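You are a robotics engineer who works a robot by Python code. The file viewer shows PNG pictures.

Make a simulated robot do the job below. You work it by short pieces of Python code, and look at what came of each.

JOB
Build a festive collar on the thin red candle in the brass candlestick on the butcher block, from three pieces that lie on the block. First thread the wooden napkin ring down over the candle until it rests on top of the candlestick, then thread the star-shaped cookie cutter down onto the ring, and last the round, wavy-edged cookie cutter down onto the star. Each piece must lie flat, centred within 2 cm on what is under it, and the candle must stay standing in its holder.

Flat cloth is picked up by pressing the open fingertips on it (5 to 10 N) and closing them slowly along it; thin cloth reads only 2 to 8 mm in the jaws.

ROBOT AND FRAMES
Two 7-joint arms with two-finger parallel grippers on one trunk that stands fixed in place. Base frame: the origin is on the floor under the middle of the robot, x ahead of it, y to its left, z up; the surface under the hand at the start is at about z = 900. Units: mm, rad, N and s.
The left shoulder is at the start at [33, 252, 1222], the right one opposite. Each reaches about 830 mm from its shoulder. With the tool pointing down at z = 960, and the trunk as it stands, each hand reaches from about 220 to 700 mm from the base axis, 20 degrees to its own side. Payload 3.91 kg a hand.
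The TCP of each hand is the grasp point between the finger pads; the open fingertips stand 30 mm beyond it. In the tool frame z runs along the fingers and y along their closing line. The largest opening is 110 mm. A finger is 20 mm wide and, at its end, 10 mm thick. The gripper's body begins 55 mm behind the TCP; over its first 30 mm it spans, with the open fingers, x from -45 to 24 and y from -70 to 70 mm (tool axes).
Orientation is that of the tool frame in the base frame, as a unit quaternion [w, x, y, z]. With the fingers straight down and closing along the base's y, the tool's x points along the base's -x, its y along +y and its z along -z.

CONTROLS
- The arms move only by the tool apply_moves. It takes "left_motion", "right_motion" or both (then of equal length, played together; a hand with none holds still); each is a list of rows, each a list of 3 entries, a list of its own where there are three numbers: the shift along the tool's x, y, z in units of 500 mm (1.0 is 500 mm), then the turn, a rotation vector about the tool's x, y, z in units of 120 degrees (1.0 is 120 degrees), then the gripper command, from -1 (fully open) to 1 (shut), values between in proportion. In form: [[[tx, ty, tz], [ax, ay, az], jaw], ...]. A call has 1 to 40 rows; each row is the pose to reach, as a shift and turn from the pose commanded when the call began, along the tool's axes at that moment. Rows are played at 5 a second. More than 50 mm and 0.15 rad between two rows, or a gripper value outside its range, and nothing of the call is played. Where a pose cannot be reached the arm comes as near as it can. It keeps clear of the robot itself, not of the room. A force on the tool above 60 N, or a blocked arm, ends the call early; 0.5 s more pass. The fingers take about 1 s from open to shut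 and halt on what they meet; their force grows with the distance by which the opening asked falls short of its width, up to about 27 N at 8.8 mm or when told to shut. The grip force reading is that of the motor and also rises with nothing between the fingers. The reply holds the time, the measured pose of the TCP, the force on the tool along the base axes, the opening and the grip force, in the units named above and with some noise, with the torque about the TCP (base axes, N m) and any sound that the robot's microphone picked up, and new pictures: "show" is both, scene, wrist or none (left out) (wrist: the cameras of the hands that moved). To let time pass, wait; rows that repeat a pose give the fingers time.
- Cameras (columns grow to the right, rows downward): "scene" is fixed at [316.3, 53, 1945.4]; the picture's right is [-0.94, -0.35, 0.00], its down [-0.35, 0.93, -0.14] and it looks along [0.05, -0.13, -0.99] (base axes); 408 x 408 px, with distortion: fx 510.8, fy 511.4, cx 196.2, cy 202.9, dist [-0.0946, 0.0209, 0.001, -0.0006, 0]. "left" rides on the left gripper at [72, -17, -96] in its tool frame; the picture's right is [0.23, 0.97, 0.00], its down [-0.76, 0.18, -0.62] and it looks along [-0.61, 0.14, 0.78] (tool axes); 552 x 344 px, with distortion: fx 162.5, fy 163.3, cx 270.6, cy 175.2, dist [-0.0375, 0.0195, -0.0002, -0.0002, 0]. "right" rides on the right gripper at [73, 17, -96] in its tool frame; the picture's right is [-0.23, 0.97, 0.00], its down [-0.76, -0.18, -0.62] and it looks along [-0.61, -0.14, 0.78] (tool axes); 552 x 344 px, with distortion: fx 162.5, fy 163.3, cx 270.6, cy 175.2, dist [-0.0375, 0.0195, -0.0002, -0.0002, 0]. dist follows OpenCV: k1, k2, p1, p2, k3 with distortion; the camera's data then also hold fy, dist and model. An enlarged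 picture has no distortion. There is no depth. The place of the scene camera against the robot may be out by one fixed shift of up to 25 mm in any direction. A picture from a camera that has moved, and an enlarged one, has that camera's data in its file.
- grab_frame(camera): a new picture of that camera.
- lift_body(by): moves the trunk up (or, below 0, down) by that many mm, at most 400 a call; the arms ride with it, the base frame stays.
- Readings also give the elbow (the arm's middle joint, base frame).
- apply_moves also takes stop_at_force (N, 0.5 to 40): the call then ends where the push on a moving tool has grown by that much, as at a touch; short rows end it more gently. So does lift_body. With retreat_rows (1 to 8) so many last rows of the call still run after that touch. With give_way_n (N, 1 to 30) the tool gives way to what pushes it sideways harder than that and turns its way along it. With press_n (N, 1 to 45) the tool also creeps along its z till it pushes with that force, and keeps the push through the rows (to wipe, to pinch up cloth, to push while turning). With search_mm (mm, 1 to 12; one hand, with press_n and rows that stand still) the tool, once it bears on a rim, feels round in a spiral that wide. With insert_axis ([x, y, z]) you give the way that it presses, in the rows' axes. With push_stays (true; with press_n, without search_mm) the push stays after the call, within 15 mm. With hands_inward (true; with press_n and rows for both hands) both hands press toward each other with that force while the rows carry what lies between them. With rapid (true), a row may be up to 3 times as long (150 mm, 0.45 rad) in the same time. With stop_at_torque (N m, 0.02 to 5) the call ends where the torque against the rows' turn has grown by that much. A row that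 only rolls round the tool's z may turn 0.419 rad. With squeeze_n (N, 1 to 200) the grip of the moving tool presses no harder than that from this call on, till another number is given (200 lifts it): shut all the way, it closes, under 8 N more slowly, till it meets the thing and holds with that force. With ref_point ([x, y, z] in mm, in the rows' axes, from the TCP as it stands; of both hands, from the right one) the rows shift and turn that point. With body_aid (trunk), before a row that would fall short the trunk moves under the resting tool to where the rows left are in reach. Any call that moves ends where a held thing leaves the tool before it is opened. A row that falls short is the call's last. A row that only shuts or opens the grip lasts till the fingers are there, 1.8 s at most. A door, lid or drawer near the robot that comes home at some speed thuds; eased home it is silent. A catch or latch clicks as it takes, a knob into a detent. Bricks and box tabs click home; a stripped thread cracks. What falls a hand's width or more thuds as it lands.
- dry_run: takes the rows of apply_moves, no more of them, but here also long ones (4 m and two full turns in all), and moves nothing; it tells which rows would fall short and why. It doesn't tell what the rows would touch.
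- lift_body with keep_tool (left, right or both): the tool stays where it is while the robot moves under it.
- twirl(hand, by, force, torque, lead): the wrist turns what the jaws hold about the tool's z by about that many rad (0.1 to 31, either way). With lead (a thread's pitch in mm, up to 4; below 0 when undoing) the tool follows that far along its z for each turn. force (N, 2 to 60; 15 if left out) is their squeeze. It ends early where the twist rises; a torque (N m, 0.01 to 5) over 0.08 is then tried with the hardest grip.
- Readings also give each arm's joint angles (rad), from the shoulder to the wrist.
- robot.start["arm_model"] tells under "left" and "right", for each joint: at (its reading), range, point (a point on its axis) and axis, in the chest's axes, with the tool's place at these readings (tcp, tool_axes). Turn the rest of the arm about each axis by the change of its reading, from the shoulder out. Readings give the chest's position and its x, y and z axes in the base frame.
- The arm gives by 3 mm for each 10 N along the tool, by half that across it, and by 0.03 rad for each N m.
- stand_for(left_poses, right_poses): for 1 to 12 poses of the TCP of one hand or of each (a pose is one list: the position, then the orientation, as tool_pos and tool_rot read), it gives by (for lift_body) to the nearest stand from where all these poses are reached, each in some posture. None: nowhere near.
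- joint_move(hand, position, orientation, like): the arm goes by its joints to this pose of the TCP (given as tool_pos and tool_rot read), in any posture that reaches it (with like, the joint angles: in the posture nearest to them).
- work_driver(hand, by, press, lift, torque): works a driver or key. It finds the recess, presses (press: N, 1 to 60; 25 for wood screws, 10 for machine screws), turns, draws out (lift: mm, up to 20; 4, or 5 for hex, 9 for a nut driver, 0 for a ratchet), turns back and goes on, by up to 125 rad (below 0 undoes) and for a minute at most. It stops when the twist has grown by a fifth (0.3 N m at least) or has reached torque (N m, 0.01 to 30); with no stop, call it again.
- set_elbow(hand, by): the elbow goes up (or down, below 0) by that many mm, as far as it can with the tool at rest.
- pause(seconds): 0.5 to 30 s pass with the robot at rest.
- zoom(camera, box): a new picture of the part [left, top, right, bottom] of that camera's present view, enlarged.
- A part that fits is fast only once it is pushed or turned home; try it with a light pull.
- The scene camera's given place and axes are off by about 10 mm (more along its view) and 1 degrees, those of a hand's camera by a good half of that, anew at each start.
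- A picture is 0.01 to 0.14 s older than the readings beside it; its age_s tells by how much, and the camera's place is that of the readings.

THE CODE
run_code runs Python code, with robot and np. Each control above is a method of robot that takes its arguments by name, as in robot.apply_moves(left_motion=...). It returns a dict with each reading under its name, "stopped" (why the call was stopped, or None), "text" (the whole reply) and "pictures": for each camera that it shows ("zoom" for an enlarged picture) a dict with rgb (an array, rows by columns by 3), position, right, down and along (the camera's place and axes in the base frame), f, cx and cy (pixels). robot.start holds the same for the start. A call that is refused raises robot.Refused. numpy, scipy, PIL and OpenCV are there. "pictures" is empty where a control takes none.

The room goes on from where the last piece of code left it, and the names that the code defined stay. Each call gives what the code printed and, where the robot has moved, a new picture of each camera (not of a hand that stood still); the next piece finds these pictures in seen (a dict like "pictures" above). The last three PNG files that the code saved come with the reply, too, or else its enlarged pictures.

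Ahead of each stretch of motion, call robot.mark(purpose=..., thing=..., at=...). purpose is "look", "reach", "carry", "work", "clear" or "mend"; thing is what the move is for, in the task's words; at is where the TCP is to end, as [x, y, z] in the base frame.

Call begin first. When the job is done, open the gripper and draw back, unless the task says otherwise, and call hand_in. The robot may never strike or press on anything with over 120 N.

Request:
begin()

```text
The code runs in /workdir/runs/start0.
clock: 0.0
left_tool_pos: [344.0, 121.4, 1397.4]
left_tool_rot: [0.001, 0.0, 1.0, 0.0]
left_contact_force: [0.2, 0.7, 0.7]
left_wrist_torque: [-0.03, 0.02, -0.02]
left_finger_gap: 109.9
left_grasp_force: 0.0
left_joint angles: [2.608, 0.469, -1.417, 1.559, -0.834, 2.011, -1.826]
left_elbow: [253.6, 377.4, 1435.8]
right_tool_pos: [322.1, -173.2, 1443.6]
right_tool_rot: [0.0, 0.0, 1.0, 0.0]
right_contact_force: [0.9, 0.3, 1.1]
right_wrist_torque: [-0.04, 0.03, 0.0]
right_finger_gap: 109.7
right_grasp_force: 0.1
right_joint angles: [2.927, 0.552, -1.745, 1.499, -0.649, 2.011, -2.059]
right_elbow: [177.4, -402.2, 1482.0]
trunk travel left (down, up): [-476.0, 38.0]
chest position: [14.5, -0.2, 1227.0]
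chest axes: [[0.9611, 0.0, -0.2762], [0.0, 1.0, 0.0], [0.2762, 0.0, 0.9611]]
at 0 s; pictures: scene, right, left
```

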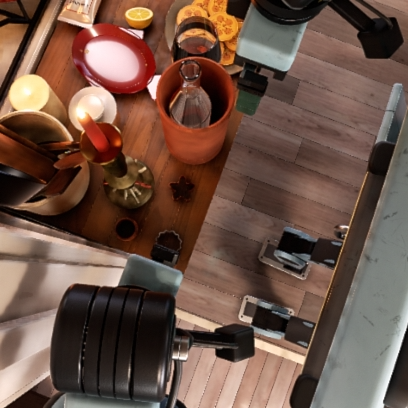

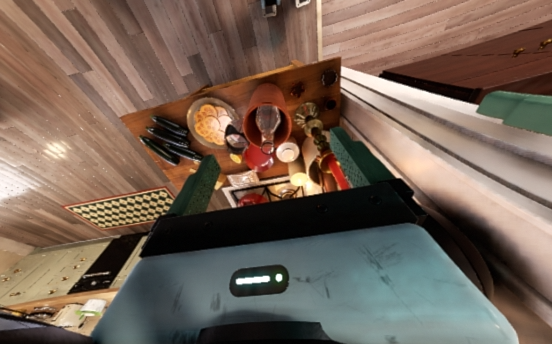

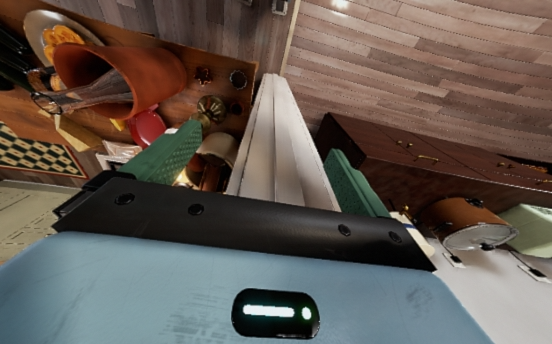

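```python
import json
from PIL import Image
print(robot.start.keys())
print(robot.start["arm_model"])
for k,v in robot.start["pictures"].items():
    print(k,{a:b for a,b in v.items() if a!='rgb'})
z=robot.zoom(camera="scene", box=[60,100,220,280])
print({a:b for a,b in z['pictures']['zoom'].items() if a!='rgb'}, z['pictures']['zoom']['rgb'].shape)
Image.fromarray(z['pictures']['zoom']['rgb']).save('a.png')
z1=robot.zoom(camera="scene", box=[0,0,408,408])
Image.fromarray(z1['pictures']['zoom']['rgb']).save('b.png')
```

```text
dict_keys(['stopped', 'text', 'clock', 'left_tool_pos', 'left_tool_rot', 'left_contact_force', 'left_wrist_torque', 'left_finger_gap', 'left_grasp_force', 'left_joint angles', 'left_elbow', 'right_tool_pos', 'right_tool_rot', 'right_contact_force', 'right_wrist_torque', 'right_finger_gap', 'right_grasp_force', 'right_joint angles', 'right_elbow', 'trunk travel left (down, up)', 'chest position', 'chest axes', 'pictures', 'arm_model'])
{'left': {'at': [2.60752, 0.46967, -1.41756, 1.55928, -0.83427, 2.00992, -1.82527], 'range': [[-1.15192, 2.96706], [-0.40143, 2.56563], [-2.56563, 2.56563], [0.03491, 2.51327], [-2.86234, 2.86234], [-2.00713, 2.00713], [-3.00197, 3.00197]], 'point': [[20.0, 182.0, 0.0], [20.0, 252.0, 0.0], [65.3, 297.2, 76.6], [174.0, 376.2, 269.3], [197.5, 304.0, 338.5], [218.7, 121.0, 437.0], [233.9, 121.0, 384.2]], 'axis': [[0.0, -1.0, 0.0], [-0.8607, 0.0, 0.5091], [-0.4539, -0.4526, -0.7675], [0.8858, -0.1362, -0.4436], [-0.1015, 0.876, -0.4716], [0.9305, 0.2513, 0.2666], [-0.2755, 0.0002, 0.9613]], 'slides': [False, False, False, False, False, False, False], 'tcp': [271.1, 120.9, 254.4], 'tool_axes': [[-0.9613, 0.0003, -0.2755], [0.0004, 1.0, -0.0001], [0.2755, -0.0002, -0.9613]]}, 'right': {'at': [2.92692, 0.55135, -1.74463, 1.49889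, -0.64979, 2.00992, -2.06019], 'range': [[-1.15192, 2.96706], [-0.40143, 2.56563], [-2.56563, 2.56563], [0.03491, 2.51327], [-2.86234, 2.86234], [-2.00713, 2.00713], [-3.00197, 3.00197]], 'point': [[20.0, -182.0, 0.0], [20.0, -252.0, 0.0], [38.1, -304.3, 83.1], [88.8, -401.2, 291.0], [122.2, -340.1, 366.6], [183.1, -173.1, 476.4], [198.3, -173.2, 423.6]], 'axis': [[0.0, -1.0, 0.0], [0.977, 0.0, -0.2131], [0.1815, -0.5239, 0.8322], [-0.943, 0.1473, 0.2984], [0.2912, 0.7992, 0.5258], [-0.8483, 0.4698, -0.2444], [0.2766, -0.0005, -0.961]], 'slides': [False, False, False, False, False, False, False], 'tcp': [235.6, -173.2, 293.8], 'tool_axes': [[-0.961, -0.0003, -0.2766], [-0.0002, 1.0, -0.0006], [0.2766, -0.0005, -0.961]]}}
scene {'position': array([ 316.3,   53. , 1945.4]), 'right': array([-0.9351, -0.3545,  0.    ]), 'down': array([-0.3509,  0.9257, -0.1415]), 'along': array([ 0.0502, -0.1323, -0.9899]), 'f': 510.8, 'cx': 196.2, 'cy': 202.9, 'fy': 511.4, 'dist': array([-0.0946,  0.0209,  0.001 , -0.0006,  0.    ]), 'model': 'radial', 'age_s': 0.041}
right {'position': array([ 248.4, -155.9, 1539.1]), 'right': array([2.272e-01, 9.738e-01, 8.000e-04]), 'down': array([ 0.7621, -0.1783,  0.6224]), 'along': array([ 0.6063, -0.1408, -0.7826]), 'f': 162.5, 'cx': 270.6, 'cy': 175.2, 'fy': 163.3, 'dist': array([-0.0375,  0.0195, -0.0002, -0.0002,  0.    ]), 'model': 'radial', 'age_s': 0.031}
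left {'position': array([ 271. ,  103.5, 1493.7]), 'right': array([-2.264e-01,  9.740e-01, -9.000e-04]), 'down': array([0.7613, 0.1776, 0.6237]), 'along': array([ 0.6076,  0.1405, -0.7817]), 'f': 162.5, 'cx': 270.6, 'cy': 175.2, 'fy': 163.3, 'dist': array([-0.0375,  0.0195, -0.0002, -0.0002,  0.    ]), 'model': 'radial', 'age_s': 0.031}
{'position': array([ 316.3,   53. , 1945.4]), 'right': array([-0.9351, -0.3545,  0.    ]), 'down': array([-0.3509,  0.9257, -0.1415]), 'along': array([ 0.0502, -0.1323, -0.9899]), 'f': 1147.8, 'cx': 331.7, 'cy': 233.5, 'age_s': 0.041} (408, 408, 3)
at 0 s; pictures: a.png, b.png
```

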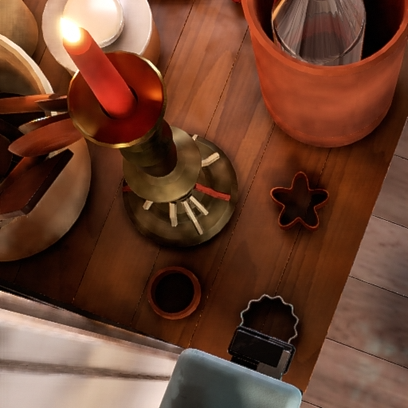

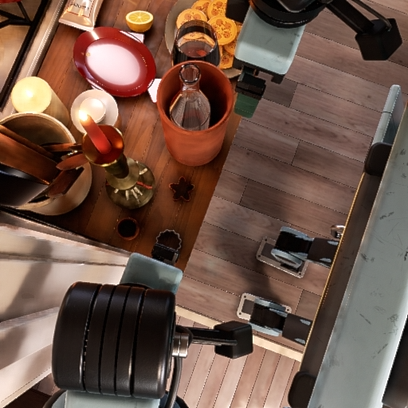

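```python
def Z(cam,box,name,scale=2):
    z=robot.zoom(camera=cam, box=box)['pictures']['zoom']
    im=Image.fromarray(z['rgb']); 
    im.resize((im.width*scale,im.height*scale),Image.LANCZOS).save(name)
    print(name,{a:b for a,b in z.items() if a!='rgb'}, z['rgb'].shape)
    return z
zl=Z('left',[150,40,290,180],'a.png')
zr=Z('right',[260,60,380,200],'b.png')
zs=Z('scene',[60,100,200,240],'c.png')
```

```text
a.png {'position': array([ 271. ,  103.5, 1493.7]), 'right': array([-2.264e-01,  9.740e-01, -9.000e-04]), 'down': array([0.7613, 0.1776, 0.6237]), 'along': array([ 0.6076,  0.1405, -0.7817]), 'f': 397.6, 'cx': 401.7, 'cy': 334.6, 'age_s': 0.031} (347, 552, 3)
b.png {'position': array([ 248.4, -155.9, 1539.1]), 'right': array([2.272e-01, 9.738e-01, 8.000e-04]), 'down': array([ 0.7621, -0.1783,  0.6224]), 'along': array([ 0.6063, -0.1408, -0.7826]), 'f': 397.6, 'cx': 152.8, 'cy': 285.4, 'age_s': 0.031} (347, 552, 3)
c.png {'position': array([ 316.3,   53. , 1945.4]), 'right': array([-0.9351, -0.3545,  0.    ]), 'down': array([-0.3509,  0.9257, -0.1415]), 'along': array([ 0.0502, -0.1323, -0.9899]), 'f': 1473.1, 'cx': 396.9, 'cy': 300.1, 'age_s': 0.041} (408, 408, 3)
at 0 s; pictures: a.png, b.png, c.png
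```

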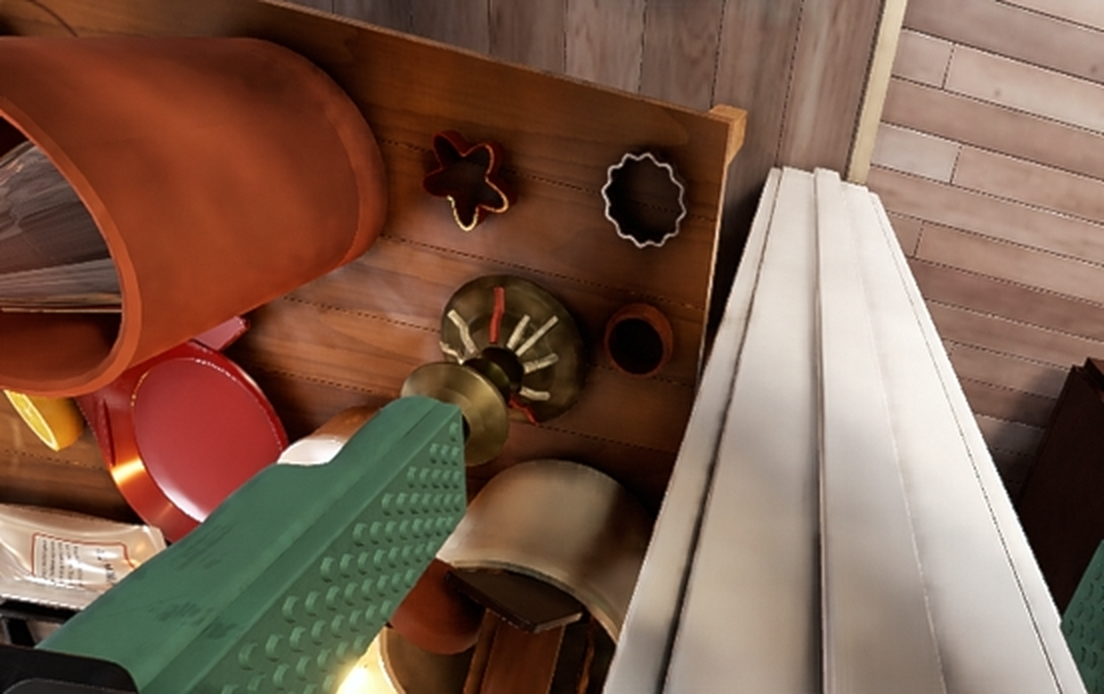

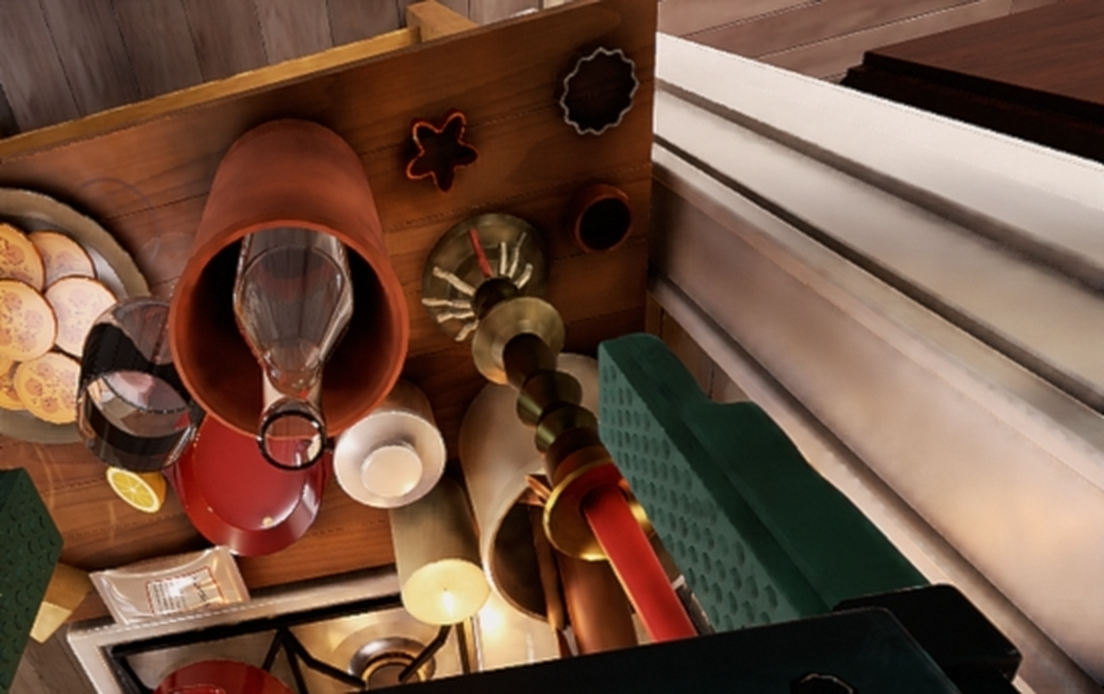

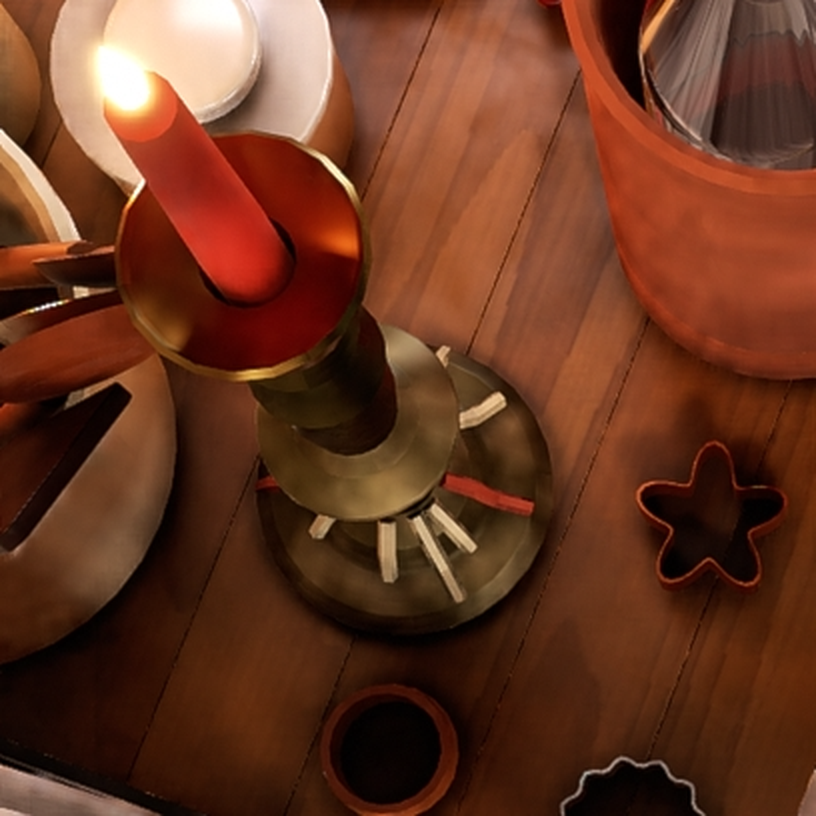

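```python
import cv2
from scipy.spatial.transform import Rotation as Rot
def ray(c,u,v,s=1):
    # s: scale of saved picture
    u=(u+0.5)/s-0.5; v=(v+0.5)/s-0.5
    fy=c.get('fy',c['f'])
    if 'dist' in c:
        K=np.array([[c['f'],0,c['cx']],[0,fy,c['cy']],[0,0,1.]])
        x,y=cv2.undistortPointsIter(np.array([[[u,v]]],float),K,np.array(c['dist'],float),None,None,(3,100,1e-9))[0,0]
    else:
        x=(u-c['cx'])/c['f']; y=(v-c['cy'])/fy
    d=np.array(c['along'])+x*np.array(c['right'])+y*np.array(c['down'])
    return np.array(c['position'],float), d/np.linalg.norm(d)
def proj(c,P,s=1):
    P=np.atleast_2d(P)-np.array(c['position'])
    zz=P@np.array(c['along']); x=P@np.array(c['right'])/zz; y=P@np.array(c['down'])/zz
    if 'dist' in c:
        k1,k2,p1,p2,k3=c['dist']; r2=x*x+y*y; g=1+k1*r2+k2*r2**2+k3*r2**3
        x,y=x*g+2*p1*x*y+p2*(r2+2*x*x), y*g+p1*(r2+2*y*y)+2*p2*x*y
    u=c['cx']+c['f']*x; v=c['cy']+c.get('fy',c['f'])*y
    return np.stack([(u+.5)*s-.5,(v+.5)*s-.5],-1)
def tri(rays):
    A=np.zeros((3,3));b=np.zeros(3)
    for o,d in rays:
        M=np.eye(3)-np.outer(d,d);A+=M;b+=M@o
    P=np.linalg.solve(A,b)
    return P.round(1),[round(float(np.linalg.norm(np.cross(P-o,d))),1) for o,d in rays]
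def atz(r,z):
    o,d=r; return (o+d*(z-o[2])/d[2]).round(1)
za=z['pictures']['zoom']
pts={'star':[(467,185),(444,150),(713,514)],'ring':[(637,344),(604,222),(390,753)],'wavy':[(644,199),(599,91),None],'base':[(514,348),(484,272),(405,490)],'disc':[(455,413),(519,341),(358,423)]}
for k,(a,b,c) in pts.items():
    rs=[ray(zl,*a,2),ray(zr,*b,2)]
    print(k,tri(rs), [atz(r,920) for r in rs], atz(ray(zs,*c,2),920) if c else None)
    if c: print('   ',tri(rs+[ray(zs,*c,2)]))
print('top',tri([ray(zr,597,510,2),ray(zs,243,256,2)]))
for zz in (1300,1350,1400): print(atz(ray(zs,140,107,2),zz))
```

```text
star (array([387.9, -86.8, 911.8]), [3.0, 3.0]) [array([389.3, -84.4, 920. ]), array([383.1, -87.7, 920. ])] [ 406.1 -102.8  920. ]
    (array([395.7, -93.6, 903.7]), [4.6, 11.9, 16.3])
ring (array([464.4,  25.9, 904.5]), [1.6, 1.6]) [array([460.9,  27.9, 920. ]), array([457.6,  21.4, 920. ])] [481.2  16.2 920. ]
    (array([474.1,  22.9, 893.1]), [4.3, 9.7, 13.6])
wavy (array([374. ,  21.7, 907.2]), [0.2, 0.2]) [array([372. ,  23.5, 920. ]), array([371.2,  18.1, 920. ])] None
base (array([489.6, -63.5, 889.6]), [4.4, 4.4]) [array([483.1, -55.5, 920. ]), array([473.9, -68.1, 920. ])] [511.  -72.2 920. ]
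    (array([505.7, -69.5, 867.7]), [3.1, 15.2, 17.3])
disc (array([ 492.2,  -62.9, 1018. ]), [1.9, 1.9]) [array([540.3, -97.4, 920. ]), array([535.5, -45.6, 920. ])] [535.6 -88.7 920. ]
    (array([ 505.8,  -68.6, 1002.6]), [4.0, 11.8, 14.4])
top (array([ 510.2,  -71. , 1207.1]), [10.9, 10.9])
[ 527.8  -86.4 1300. ]
[ 511.4  -75.6 1350. ]
[ 495.1  -64.8 1400. ]
at 0 s; pictures: none, as the robot has not moved
```

```python
zl2=Z('left',[130,30,400,230],'a.png')
zr2=Z('right',[250,20,552,230],'b.png')
zs2=Z('scene',[0,150,220,370],'c.png')
```

```text
a.png {'position': array([ 271. ,  103.5, 1493.7]), 'right': array([-2.264e-01,  9.740e-01, -9.000e-04]), 'down': array([0.7613, 0.1776, 0.6237]), 'along': array([ 0.6076,  0.1405, -0.7817]), 'f': 278.1, 'cx': 285.6, 'cy': 251.4, 'age_s': 0.031} (347, 552, 3)
b.png {'position': array([ 248.4, -155.9, 1539.1]), 'right': array([2.272e-01, 9.738e-01, 8.000e-04]), 'down': array([ 0.7621, -0.1783,  0.6224]), 'along': array([ 0.6063, -0.1408, -0.7826]), 'f': 264.8, 'cx': 74.4, 'cy': 256.0, 'age_s': 0.031} (347, 552, 3)
c.png {'position': array([ 316.3,   53. , 1945.4]), 'right': array([-0.9351, -0.3545,  0.    ]), 'down': array([-0.3509,  0.9257, -0.1415]), 'along': array([ 0.0502, -0.1323, -0.9899]), 'f': 927.5, 'cx': 364.3, 'cy': 97.8, 'age_s': 0.041} (408, 408, 3)
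at 0 s; pictures: a.png, b.png, c.png
```

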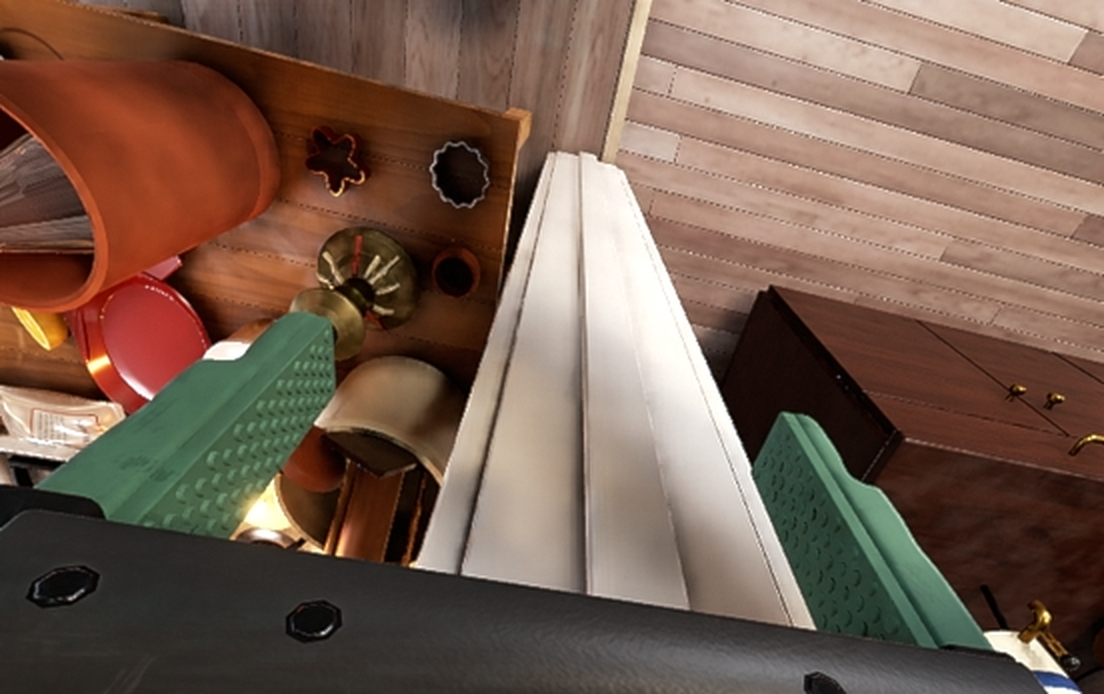

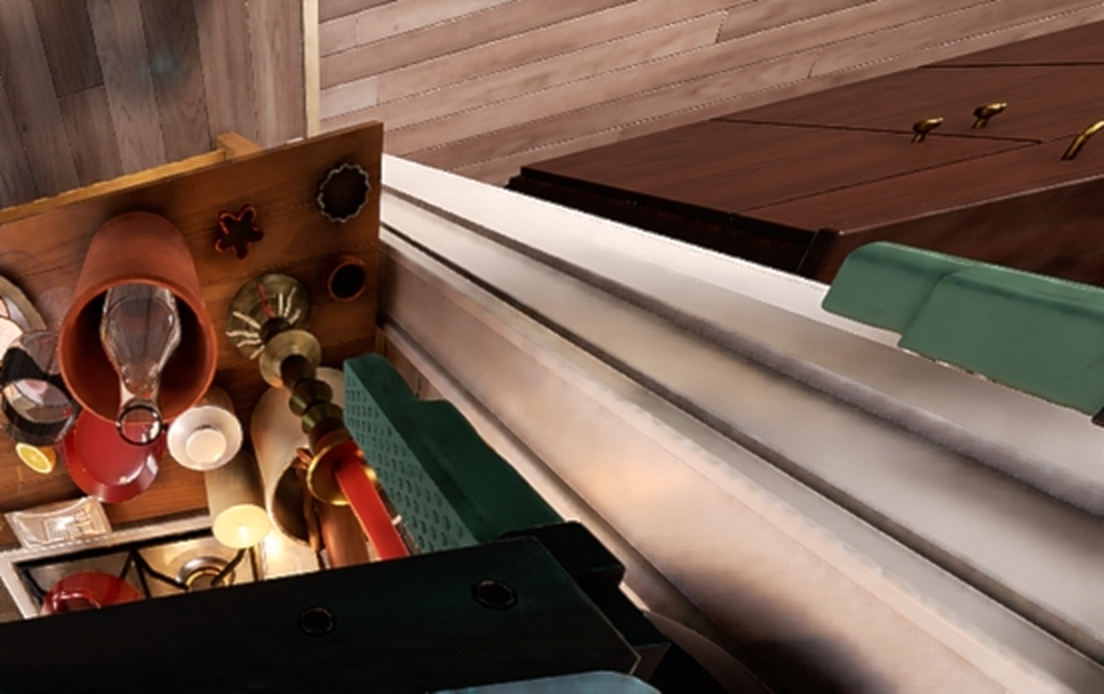

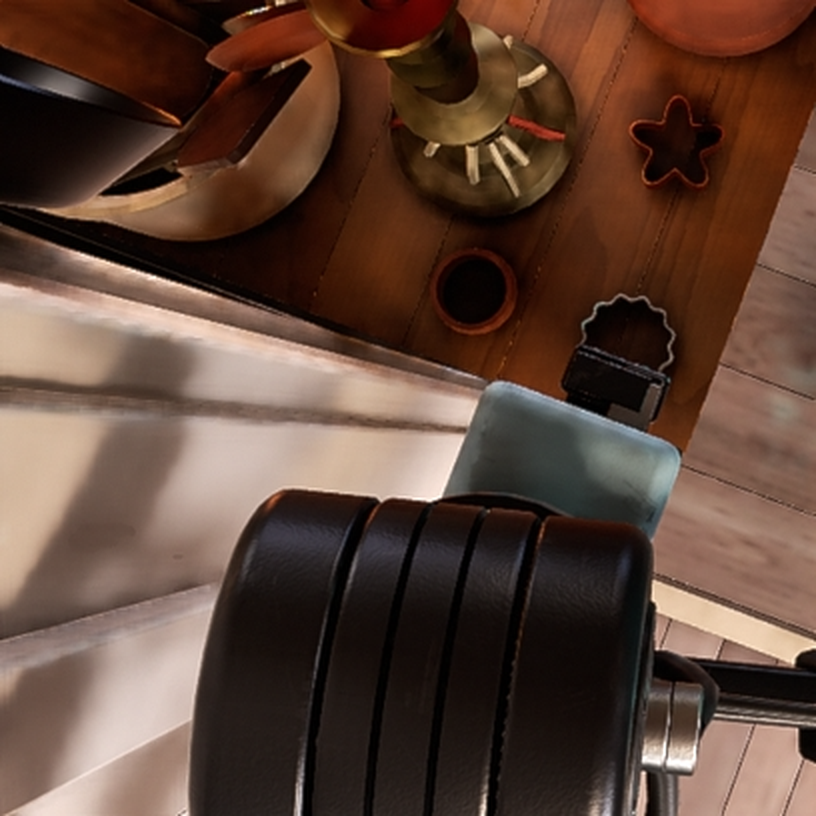

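```python
for p in [(772,168),(782,168),(815,170),(838,172),(868,186),(880,195)]:
    print(p,atz(ray(zl,*p,2),0))
print('block corner',tri([ray(zl,728,122,2),ray(zr2,383,122,2)]))
print('block left edge',atz(ray(zl,705,350,2),895),atz(ray(zr,647,330,2),895))
# wall edges, as vertical planes from cameras
for p in [(415,565),(462,575),(587,593),(688,608),(805,625)]:
    o,d=ray(zl2,*p,2); print(p,[ (o+d*(x-o[0])/d[0]).round(0) for x in (500,550)])
for p in [(1100,620),(1100,520),(820,290),(1000,690),(760,660)]:
    o,d=ray(zr2,*p,2); print(p,[ (o+d*(y-o[1])/d[1]).round(0) for y in (80,100,150,220)])
# cooler rim
print('cooler',[ (atz(ray(zr,288,330,2),zz),atz(ray(z1['pictures']['zoom'],196,97),zz)) for zz in (1100,1150)])
print('bottle top',tri([ray(zr,292,436,2),ray(robot.start['pictures']['left'],46,102)]))
```

```text
(772, 168) [444.3  90.    0. ]
(782, 168) [440.7 105.6   0. ]
(815, 170) [431.4 157.6   0. ]
(838, 172) [425.7 194.1   0. ]
(868, 186) [433.4 246.3   0. ]
(880, 195) [441.2 268.8   0. ]
block corner (array([324.2,  65.8, 884.5]), [0.5, 0.5])
block left edge [462.2  73.3 895. ] [561.8  63.5 895. ]
(415, 565) [array([ 500.,   69., 1278.]), array([ 550.,   61., 1231.])]
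(462, 575) [array([ 500.,   95., 1280.]), array([ 550.,   93., 1233.])]
(587, 593) [array([ 500.,  165., 1278.]), array([ 550.,  179., 1231.])]
(688, 608) [array([ 500.,  226., 1277.]), array([ 550.,  253., 1230.])]
(805, 625) [array([ 500.,  302., 1276.]), array([ 550.,  345., 1229.])]
(1100, 620) [array([ 424.,   80., 1441.]), array([ 439.,  100., 1432.]), array([ 476.,  150., 1412.]), array([ 528.,  220., 1382.])]
(1100, 520) [array([ 399.,   80., 1426.]), array([ 412.,  100., 1416.]), array([ 444.,  150., 1392.]), array([ 488.,  220., 1358.])]
(820, 290) [array([ 364.,   80., 1328.]), array([ 374.,  100., 1310.]), array([ 399.,  150., 1266.]), array([ 433.,  220., 1203.])]
(1000, 690) [array([ 461.,   80., 1440.]), array([ 479.,  100., 1432.]), array([ 524.,  150., 1411.]), array([ 587.,  220., 1381.])]
(760, 660) [array([ 522.,   80., 1385.]), array([ 545.,  100., 1372.]), array([ 603.,  150., 1340.]), array([ 684.,  220., 1294.])]
cooler [(array([ 415.6, -205.1, 1100. ]), array([ 426.1, -238.7, 1100. ])), (array([ 396.5, -199.5, 1150. ]), array([ 419.7, -221.4, 1150. ]))]
bottle top (array([ 407.4, -198.6, 1242.5]), [1.1, 1.1])
at 0 s; pictures: none, as the robot has not moved
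```

```python
zl3=Z('left',[185,60,265,120],'a.png')
zr3=Z('right',[280,65,350,115],'b.png')
zr4=Z('right',[300,140,370,195],'c.png')
```

```text
a.png {'position': array([ 271. ,  103.5, 1493.7]), 'right': array([-2.264e-01,  9.740e-01, -9.000e-04]), 'down': array([0.7613, 0.1776, 0.6237]), 'along': array([ 0.6076,  0.1405, -0.7817]), 'f': 916.3, 'cx': 537.1, 'cy': 657.2, 'age_s': 0.031} (347, 552, 3)
b.png {'position': array([ 248.4, -155.9, 1539.1]), 'right': array([2.272e-01, 9.738e-01, 8.000e-04]), 'down': array([ 0.7621, -0.1783,  0.6224]), 'along': array([ 0.6063, -0.1408, -0.7826]), 'f': 1098.9, 'cx': -28.9, 'cy': 753.7, 'age_s': 0.031} (347, 552, 3)
c.png {'position': array([ 248.4, -155.9, 1539.1]), 'right': array([2.272e-01, 9.738e-01, 8.000e-04]), 'down': array([ 0.7621, -0.1783,  0.6224]), 'along': array([ 0.6063, -0.1408, -0.7826]), 'f': 1015.4, 'cx': -130.3, 'cy': 221.7, 'age_s': 0.031} (347, 552, 3)
at 0 s; pictures: a.png, b.png, c.png
```

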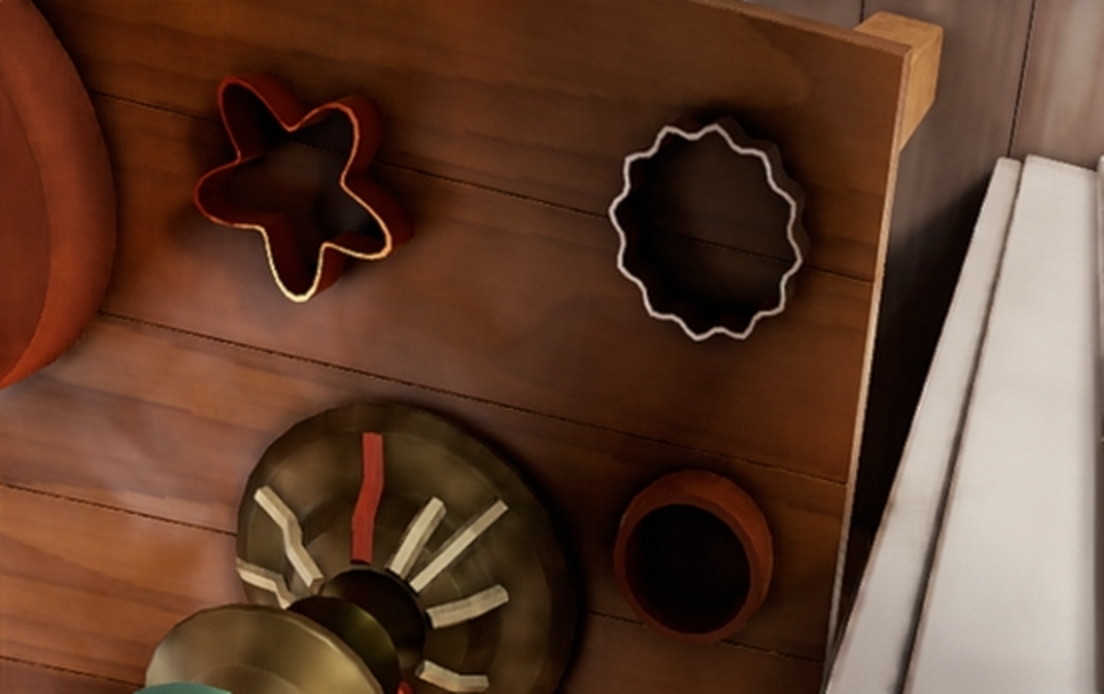

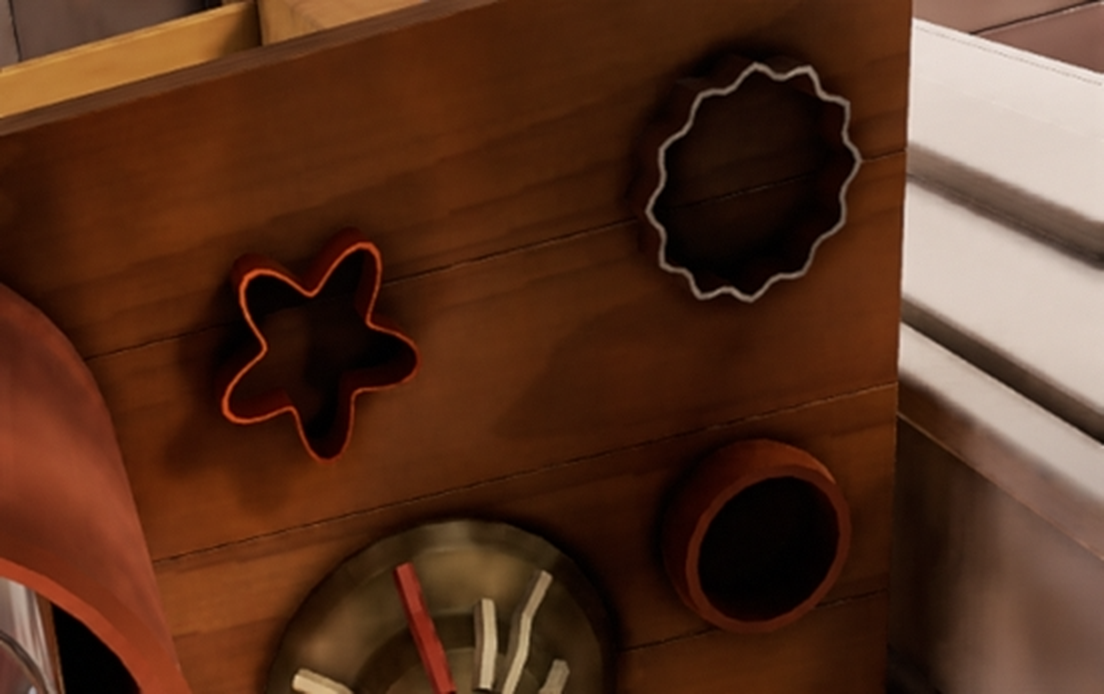

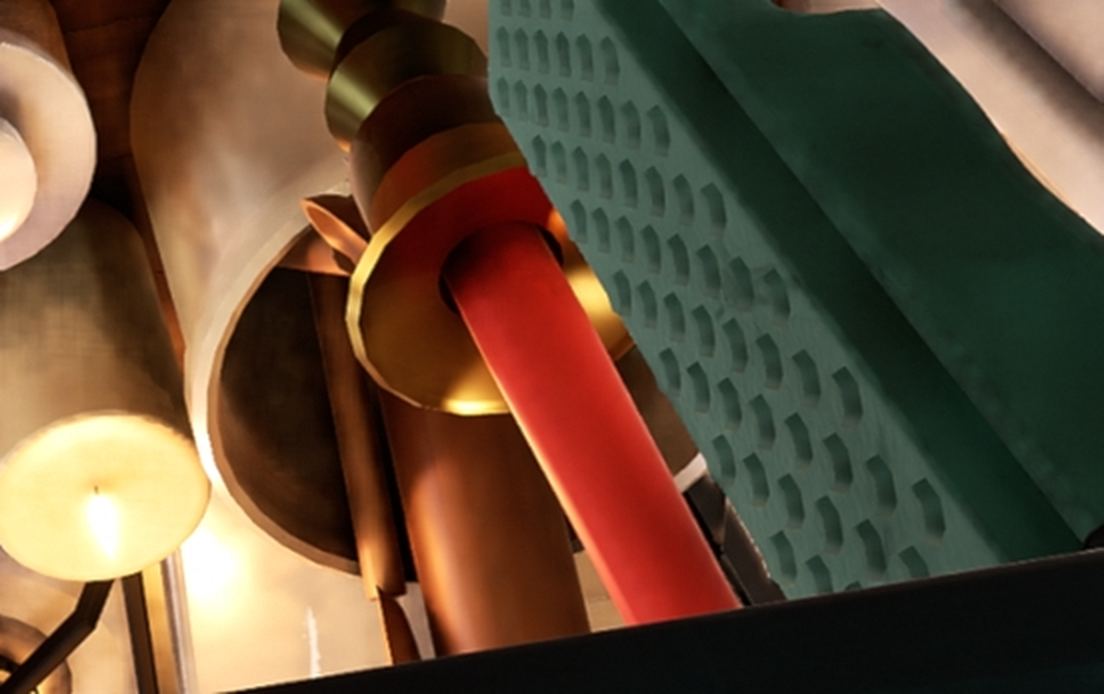

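```python
L=[(228,82),(350,108),(388,252),(300,298),(197,195),(291,128),(344,183),(323,245),(264,230),(238,160)]
Rr=[(245,274),(372,246),(417,365),(325,460),(226,412),(311,294),(369,322),(354,391),(294,408),(265,348)]
S=[]
for a,b in zip(L,Rr):
    t=tri([ray(zl3,*a,2),ray(zr3,*b,2)]);S.append(t[0]);print(t)
S=np.array(S);c=S.mean(0);print(c,np.linalg.norm((S-c)[:,:2],axis=1).round(1),np.degrees(np.arctan2(*(S-c)[:,[1,0]].T)).round())
def circ(P):
    P=np.array(P)[:,:2];A=np.c_[2*P,np.ones(len(P))];s=np.linalg.lstsq(A,(P**2).sum(1),rcond=None)[0]
    r=np.sqrt(s[2]+s[0]**2+s[1]**2);return s[:2].round(1),round(r,1),np.abs(np.linalg.norm(P-s[:2],axis=1)-r).max().round(1)
wl=[(667,128),(715,126),(763,153),(794,205),(799,260),(783,309),(745,336),(698,337),(652,314),(620,265),(611,211),(628,159)]
wr=[(757,65),(808,69),(847,103),(859,160),(843,221),(804,272),(750,299),(700,296),(662,264),(649,211),(662,149),(700,96)]
for zz in (900,907,915):
    print(zz,circ([atz(ray(zl3,*p,2),zz) for p in wl]),circ([atz(ray(zr3,*p,2),zz) for p in wr]))
    print('ring in',circ([atz(ray(zl3,*p,2),zz) for p in [(686,504),(750,570),(690,632),(625,565)]]),circ([atz(ray(zr3,*p,2),zz) for p in [(785,477),(838,535),(755,620),(698,565)]]))
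    print('ring out',circ([atz(ray(zr3,*p,2),zz) for p in [(785,465),(850,532),(752,632),(686,565)]]))
print('wavy tips',[atz(ray(zl3,*p,2),907) for p in wl])
print('top hole',[ (zz,atz(ray(zr4,503,275,2),zz)) for zz in (1200,1220,1240,1260)])
for zz in (1220,1240):
    print(circ([atz(ray(zr4,*p,2),zz) for p in [(520,150),(450,168),(385,225),(350,290),(352,345),(390,390),(450,413),(500,413),(625,352)]]))
    print(circ([atz(ray(zs,*p,2),zz) for p in [(245,131),(335,165),(370,245),(345,328),(245,381),(160,355),(116,270),(135,190)]]))
```

```text
(array([ 366.3, -104.3,  911.6]), [1.6, 1.6])
(array([365.9, -72.6, 913.2]), [0.4, 0.4])
(array([397.5, -63.7, 909.6]), [1.6, 1.6])
(array([415.9, -89.2, 905.6]), [1.6, 1.6])
(array([ 395.7, -113.7,  912.4]), [0.7, 0.7])
(array([373.9, -88.5, 911.3]), [0.9, 0.9])
(array([383.7, -74.9, 911.3]), [1.0, 1.0])
(array([399.3, -80.5, 912. ]), [1.6, 1.6])
(array([399.5, -96.3, 912.1]), [1.4, 1.4])
(array([ 383.6, -101.8,  913.7]), [1.5, 1.5])
[388.13 -88.55 911.28] [26.9 27.4 26.6 27.8 26.3 14.2 14.4 13.8 13.8 14. ] [-144.  144.   69.   -1.  -73.  180.  108.   36.  -34. -109.]
900 (array([376.8,  20.9]), np.float64(26.6), np.float64(0.4)) (array([376.3,  24. ]), np.float64(25.9), np.float64(0.2))
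ring in (array([469.3,  24.7]), np.float64(19.4), np.float64(0.0)) (array([466.4,  27.6]), np.float64(18.8), np.float64(0.0))
ring out (array([466.5,  27.5]), np.float64(22.0), np.float64(0.1))
907 (array([375.5,  21.8]), np.float64(26.3), np.float64(0.4)) (array([375.,  22.]), np.float64(25.6), np.float64(0.2))
ring in (array([466.9,  25.6]), np.float64(19.2), np.float64(0.0)) (array([464. ,  25.6]), np.float64(18.5), np.float64(0.1))
ring out (array([464.1,  25.5]), np.float64(21.7), np.float64(0.1))
915 (array([374.1,  23. ]), np.float64(25.9), np.float64(0.4)) (array([373.3,  19.8]), np.float64(25.2), np.float64(0.2))
ring in (array([464.2,  26.6]), np.float64(19.0), np.float64(0.0)) (array([461.3,  23.3]), np.float64(18.3), np.float64(0.0))
ring out (array([461.4,  23.2]), np.float64(21.5), np.float64(0.1))
wavy tips [array([352.6,   8.9, 907. ]), array([349.2,  21.4, 907. ]), array([352.5,  34.8, 907. ]), array([362.7,  44.7, 907. ]), array([375.6,  47.8, 907. ]), array([388.9,  45. , 907. ]), array([398.2,  35.3, 907. ]), array([401.5,  22.2, 907. ]), array([398.6,   8.8, 907. ]), array([388.3,  -1. , 907. ]), array([375.6,  -4.5, 907. ]), array([ 3.622e+02, -8.000e-01,  9.070e+02])]
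top hole [(1200, array([ 503.8,  -58.3, 1200. ])), (1220, array([ 488.8,  -64.1, 1220. ])), (1240, array([ 473.7,  -69.9, 1240. ])), (1260, array([ 458.6,  -75.6, 1260. ]))]
(array([491.9, -62.8]), np.float64(30.3), np.float64(0.7))
(array([514.9, -77.1]), np.float64(32.5), np.float64(0.3))
(array([476.6, -68.7]), np.float64(28.4), np.float64(0.7))
(array([509.4, -73.5]), np.float64(31.6), np.float64(0.3))
at 0 s; pictures: none, as the robot has not moved
```

```python
for zz in (885,890,895):
    print('base',zz,circ([atz(ray(zl3,*p,2),zz) for p in [(237,540),(268,447),(350,403),(432,416),(520,478),(568,555),(581,620)]]),
      circ([atz(ray(zr3,*p,2),zz) for p in [(270,675),(310,595),(385,535),(460,519),(540,537),(595,600),(611,670)]]),
      circ([atz(ray(zs,*p,2),zz) for p in [(258,490),(290,580),(400,635),(500,600),(552,490),(520,395),(450,350)]]))
    print('ring sil',circ([atz(ray(zl3,*p,2),zz+8) for p in [(614,555),(635,497),(692,470),(750,497),(773,560),(750,620),(695,642),(638,615)]]),circ([atz(ray(zr3,*p,2),zz+8) for p in [(664,545),(700,468),(765,439),(825,465),(850,532),(752,632),(686,605)]]))
zf=Z('left',[0,0,552,344],'a.png')
zf2=Z('right',[0,0,552,344],'b.png')
zs3=Z('scene',[90,200,200,310],'c.png')
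```

```text
base 885 (array([500. , -64.2]), np.float64(53.9), np.float64(0.7)) (array([492.3, -62.9]), np.float64(50.2), np.float64(0.3)) (array([517.6, -77.2]), np.float64(53.9), np.float64(0.5))
ring sil (array([467.8,  25.4]), np.float64(25.6), np.float64(1.4)) (array([464.6,  26.3]), np.float64(25.2), np.float64(1.5))
base 890 (array([498.2, -62.8]), np.float64(53.5), np.float64(0.7)) (array([490.4, -63.6]), np.float64(49.8), np.float64(0.4)) (array([516.7, -76.5]), np.float64(53.6), np.float64(0.4))
ring sil (array([466.2,  26. ]), np.float64(25.4), np.float64(1.4)) (array([462.9,  24.9]), np.float64(25.0), np.float64(1.5))
base 895 (array([496.3, -61.4]), np.float64(53.1), np.float64(0.7)) (array([488.6, -64.3]), np.float64(49.5), np.float64(0.3)) (array([515.7, -75.9]), np.float64(53.4), np.float64(0.4))
ring sil (array([464.5,  26.7]), np.float64(25.2), np.float64(1.4)) (array([461.2,  23.5]), np.float64(24.8), np.float64(1.5))
a.png {'position': array([ 271. ,  103.5, 1493.7]), 'right': array([-2.264e-01,  9.740e-01, -9.000e-04]), 'down': array([0.7613, 0.1776, 0.6237]), 'along': array([ 0.6076,  0.1405, -0.7817]), 'f': 161.7, 'cx': 271.9, 'cy': 176.3, 'age_s': 0.031} (347, 552, 3)
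b.png {'position': array([ 248.4, -155.9, 1539.1]), 'right': array([2.272e-01, 9.738e-01, 8.000e-04]), 'down': array([ 0.7621, -0.1783,  0.6224]), 'along': array([ 0.6063, -0.1408, -0.7826]), 'f': 161.7, 'cx': 271.9, 'cy': 176.3, 'age_s': 0.031} (347, 552, 3)
c.png {'position': array([ 316.3,   53. , 1945.4]), 'right': array([-0.9351, -0.3545,  0.    ]), 'down': array([-0.3509,  0.9257, -0.1415]), 'along': array([ 0.0502, -0.1323, -0.9899]), 'f': 1881.0, 'cx': 393.9, 'cy': 10.9, 'age_s': 0.041} (408, 408, 3)
at 0 s; pictures: a.png, b.png, c.png
```

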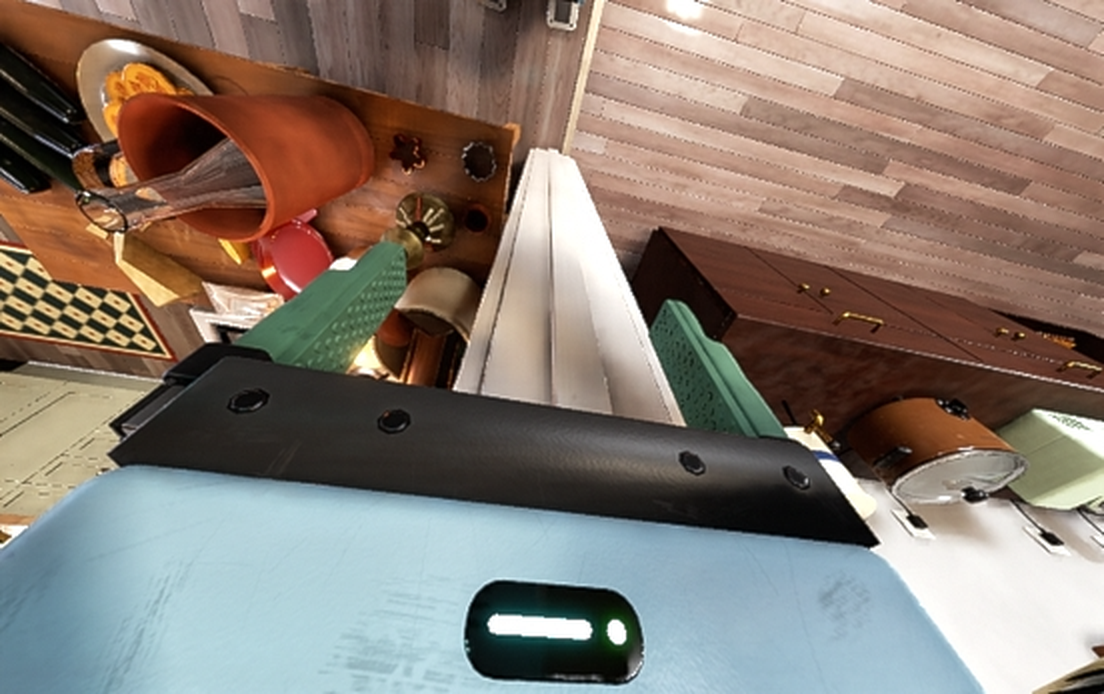

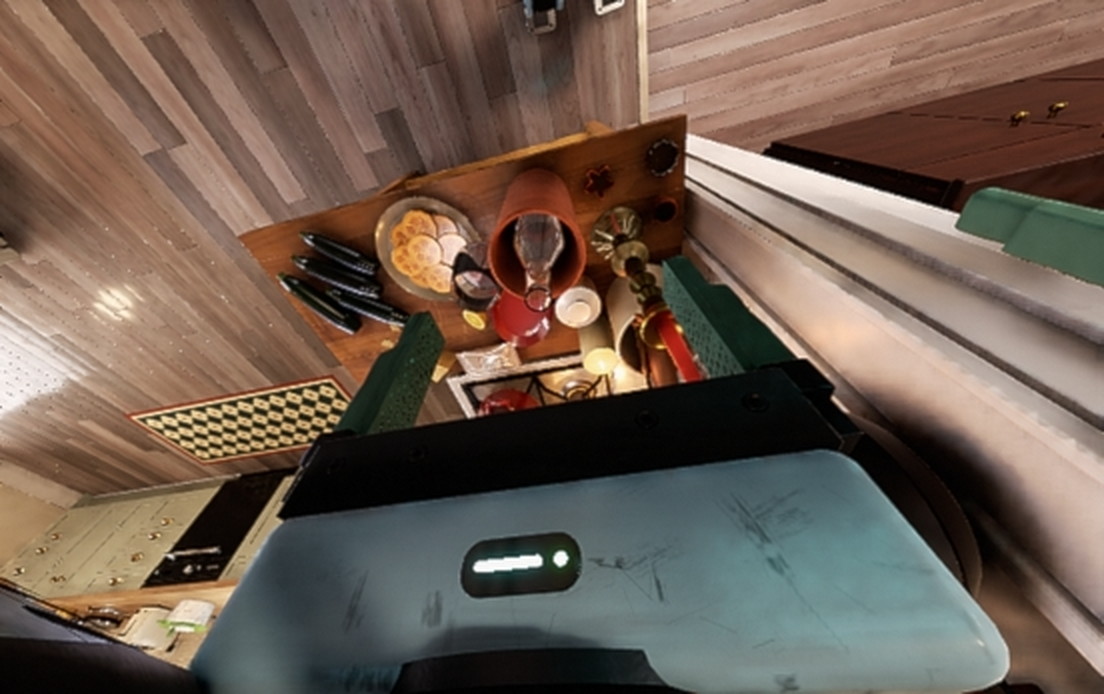

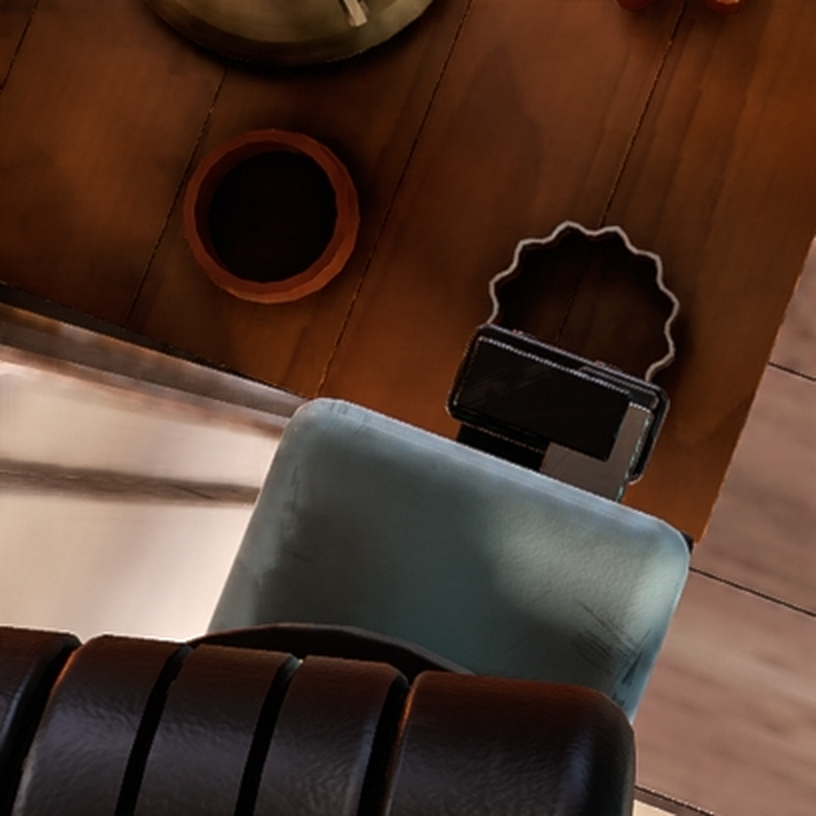

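```python
def Q2R(q): return Rot.from_quat([q[1],q[2],q[3],q[0]]).as_matrix()
def R2Q(R):
    q=Rot.from_matrix(R).as_quat(); return [q[3],q[0],q[1],q[2]]
st=robot.start
pL=np.array(st['left_tool_pos']);RL=Q2R(st['left_tool_rot'])
def toolray(r,p,R): return R.T@(r[0]-p),R.T@r[1]
def atx(r,x,i=0):
    o,d=r; return (o+d*(x-o[i])/d[i]).round(1)
print('finger -y, +x face')
for p in [(332,320),(292,313),(250,345),(240,358),(203,360),(130,405),(40,487)]:
    r=toolray(ray(zl2,*p,2),pL,RL);print(p,atx(r,10))
print('inner face')
for p in [(332,320),(335,397),(230,538),(130,522)]:
    r=toolray(ray(zl2,*p,2),pL,RL);print(p,atx(r,-55,1))
for p in [(780,413),(752,472),(815,628),(925,643)]:
    r=toolray(ray(zl2,*p,2),pL,RL);print(p,atx(r,55,1))
for p in [(812,417),(850,478),(880,488),(985,645)]:
    r=toolray(ray(zl2,*p,2),pL,RL);print(p,atx(r,10))
print('rail')
for p in [(225,355),(805,442),(110,458),(878,543),(125,466),(0,575),(980,692)]:
    r=toolray(ray(zf,*p,2),pL,RL);print(p,atx(r,20),atx(r,24))
print('left finger from right cam')
for p in [(822,305),(862,243),(900,345),(945,275),(1100,412),(1100,285)]:
    r=toolray(ray(zr2,*p,2),pL,RL);print(p,atx(r,-62,1))
print(robot.dry_run(left_motion=[[[0,0,0.1],[0,0,0],-1]])['text'])
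```

```text
finger -y, +x face
(332, 320) [ 10.  -64.8  40.7]
(292, 313) [ 10.  -74.   39.8]
(250, 345) [ 10.  -75.1  19.5]
(240, 358) [ 10.  -74.3  13.1]
(203, 360) [ 10.  -79.7   9.4]
(130, 405) [ 10.  -82.  -10.3]
(40, 487) [ 10.  -80.4 -33.6]
inner face
(332, 320) [ 23.1 -55.   12. ]
(335, 397) [  5.7 -55.   12.2]
(230, 538) [  7.  -55.  -34.7]
(130, 522) [ 24.8 -55.  -51.4]
(780, 413) [12.  55.  38.8]
(752, 472) [-7.2 55.  37.2]
(815, 628) [ -8.7  55.  -19.1]
(925, 643) [ 13.5  55.  -39.6]
(812, 417) [10.  68.1 45.3]
(850, 478) [10.  67.1 14.8]
(880, 488) [10.  74.4 12.9]
(985, 645) [ 10.   72.5 -34.4]
rail
(225, 355) [ 20.  -69.8 -47.1] [ 24.  -65.9 -50.9]
(805, 442) [ 20.   63.4 -45.4] [ 24.   57.2 -49.2]
(110, 458) [ 20.  -68.5 -70. ] [ 24.  -64.7 -72. ]
(878, 543) [ 20.   62.6 -69.5] [ 24.   56.5 -71.6]
(125, 466) [ 20.  -65.9 -70.8] [ 24.  -62.3 -72.8]
(0, 575) [ 20. -66. -84.] [ 24.  -62.4 -85. ]
(980, 692) [ 20.   60.8 -90.1] [ 24.   54.8 -90.6]
left finger from right cam
(822, 305) [-14.4 -62.   47.7]
(862, 243) [  6.1 -62.   45.9]
(900, 345) [-18.5 -62.   20.9]
(945, 275) [  2.6 -62.   21.1]
(1100, 412) [-18.5 -62.  -23.7]
(1100, 285) [  7.8 -62.   -7.7]
every row is in reach
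at 0 s; pictures: scene
```

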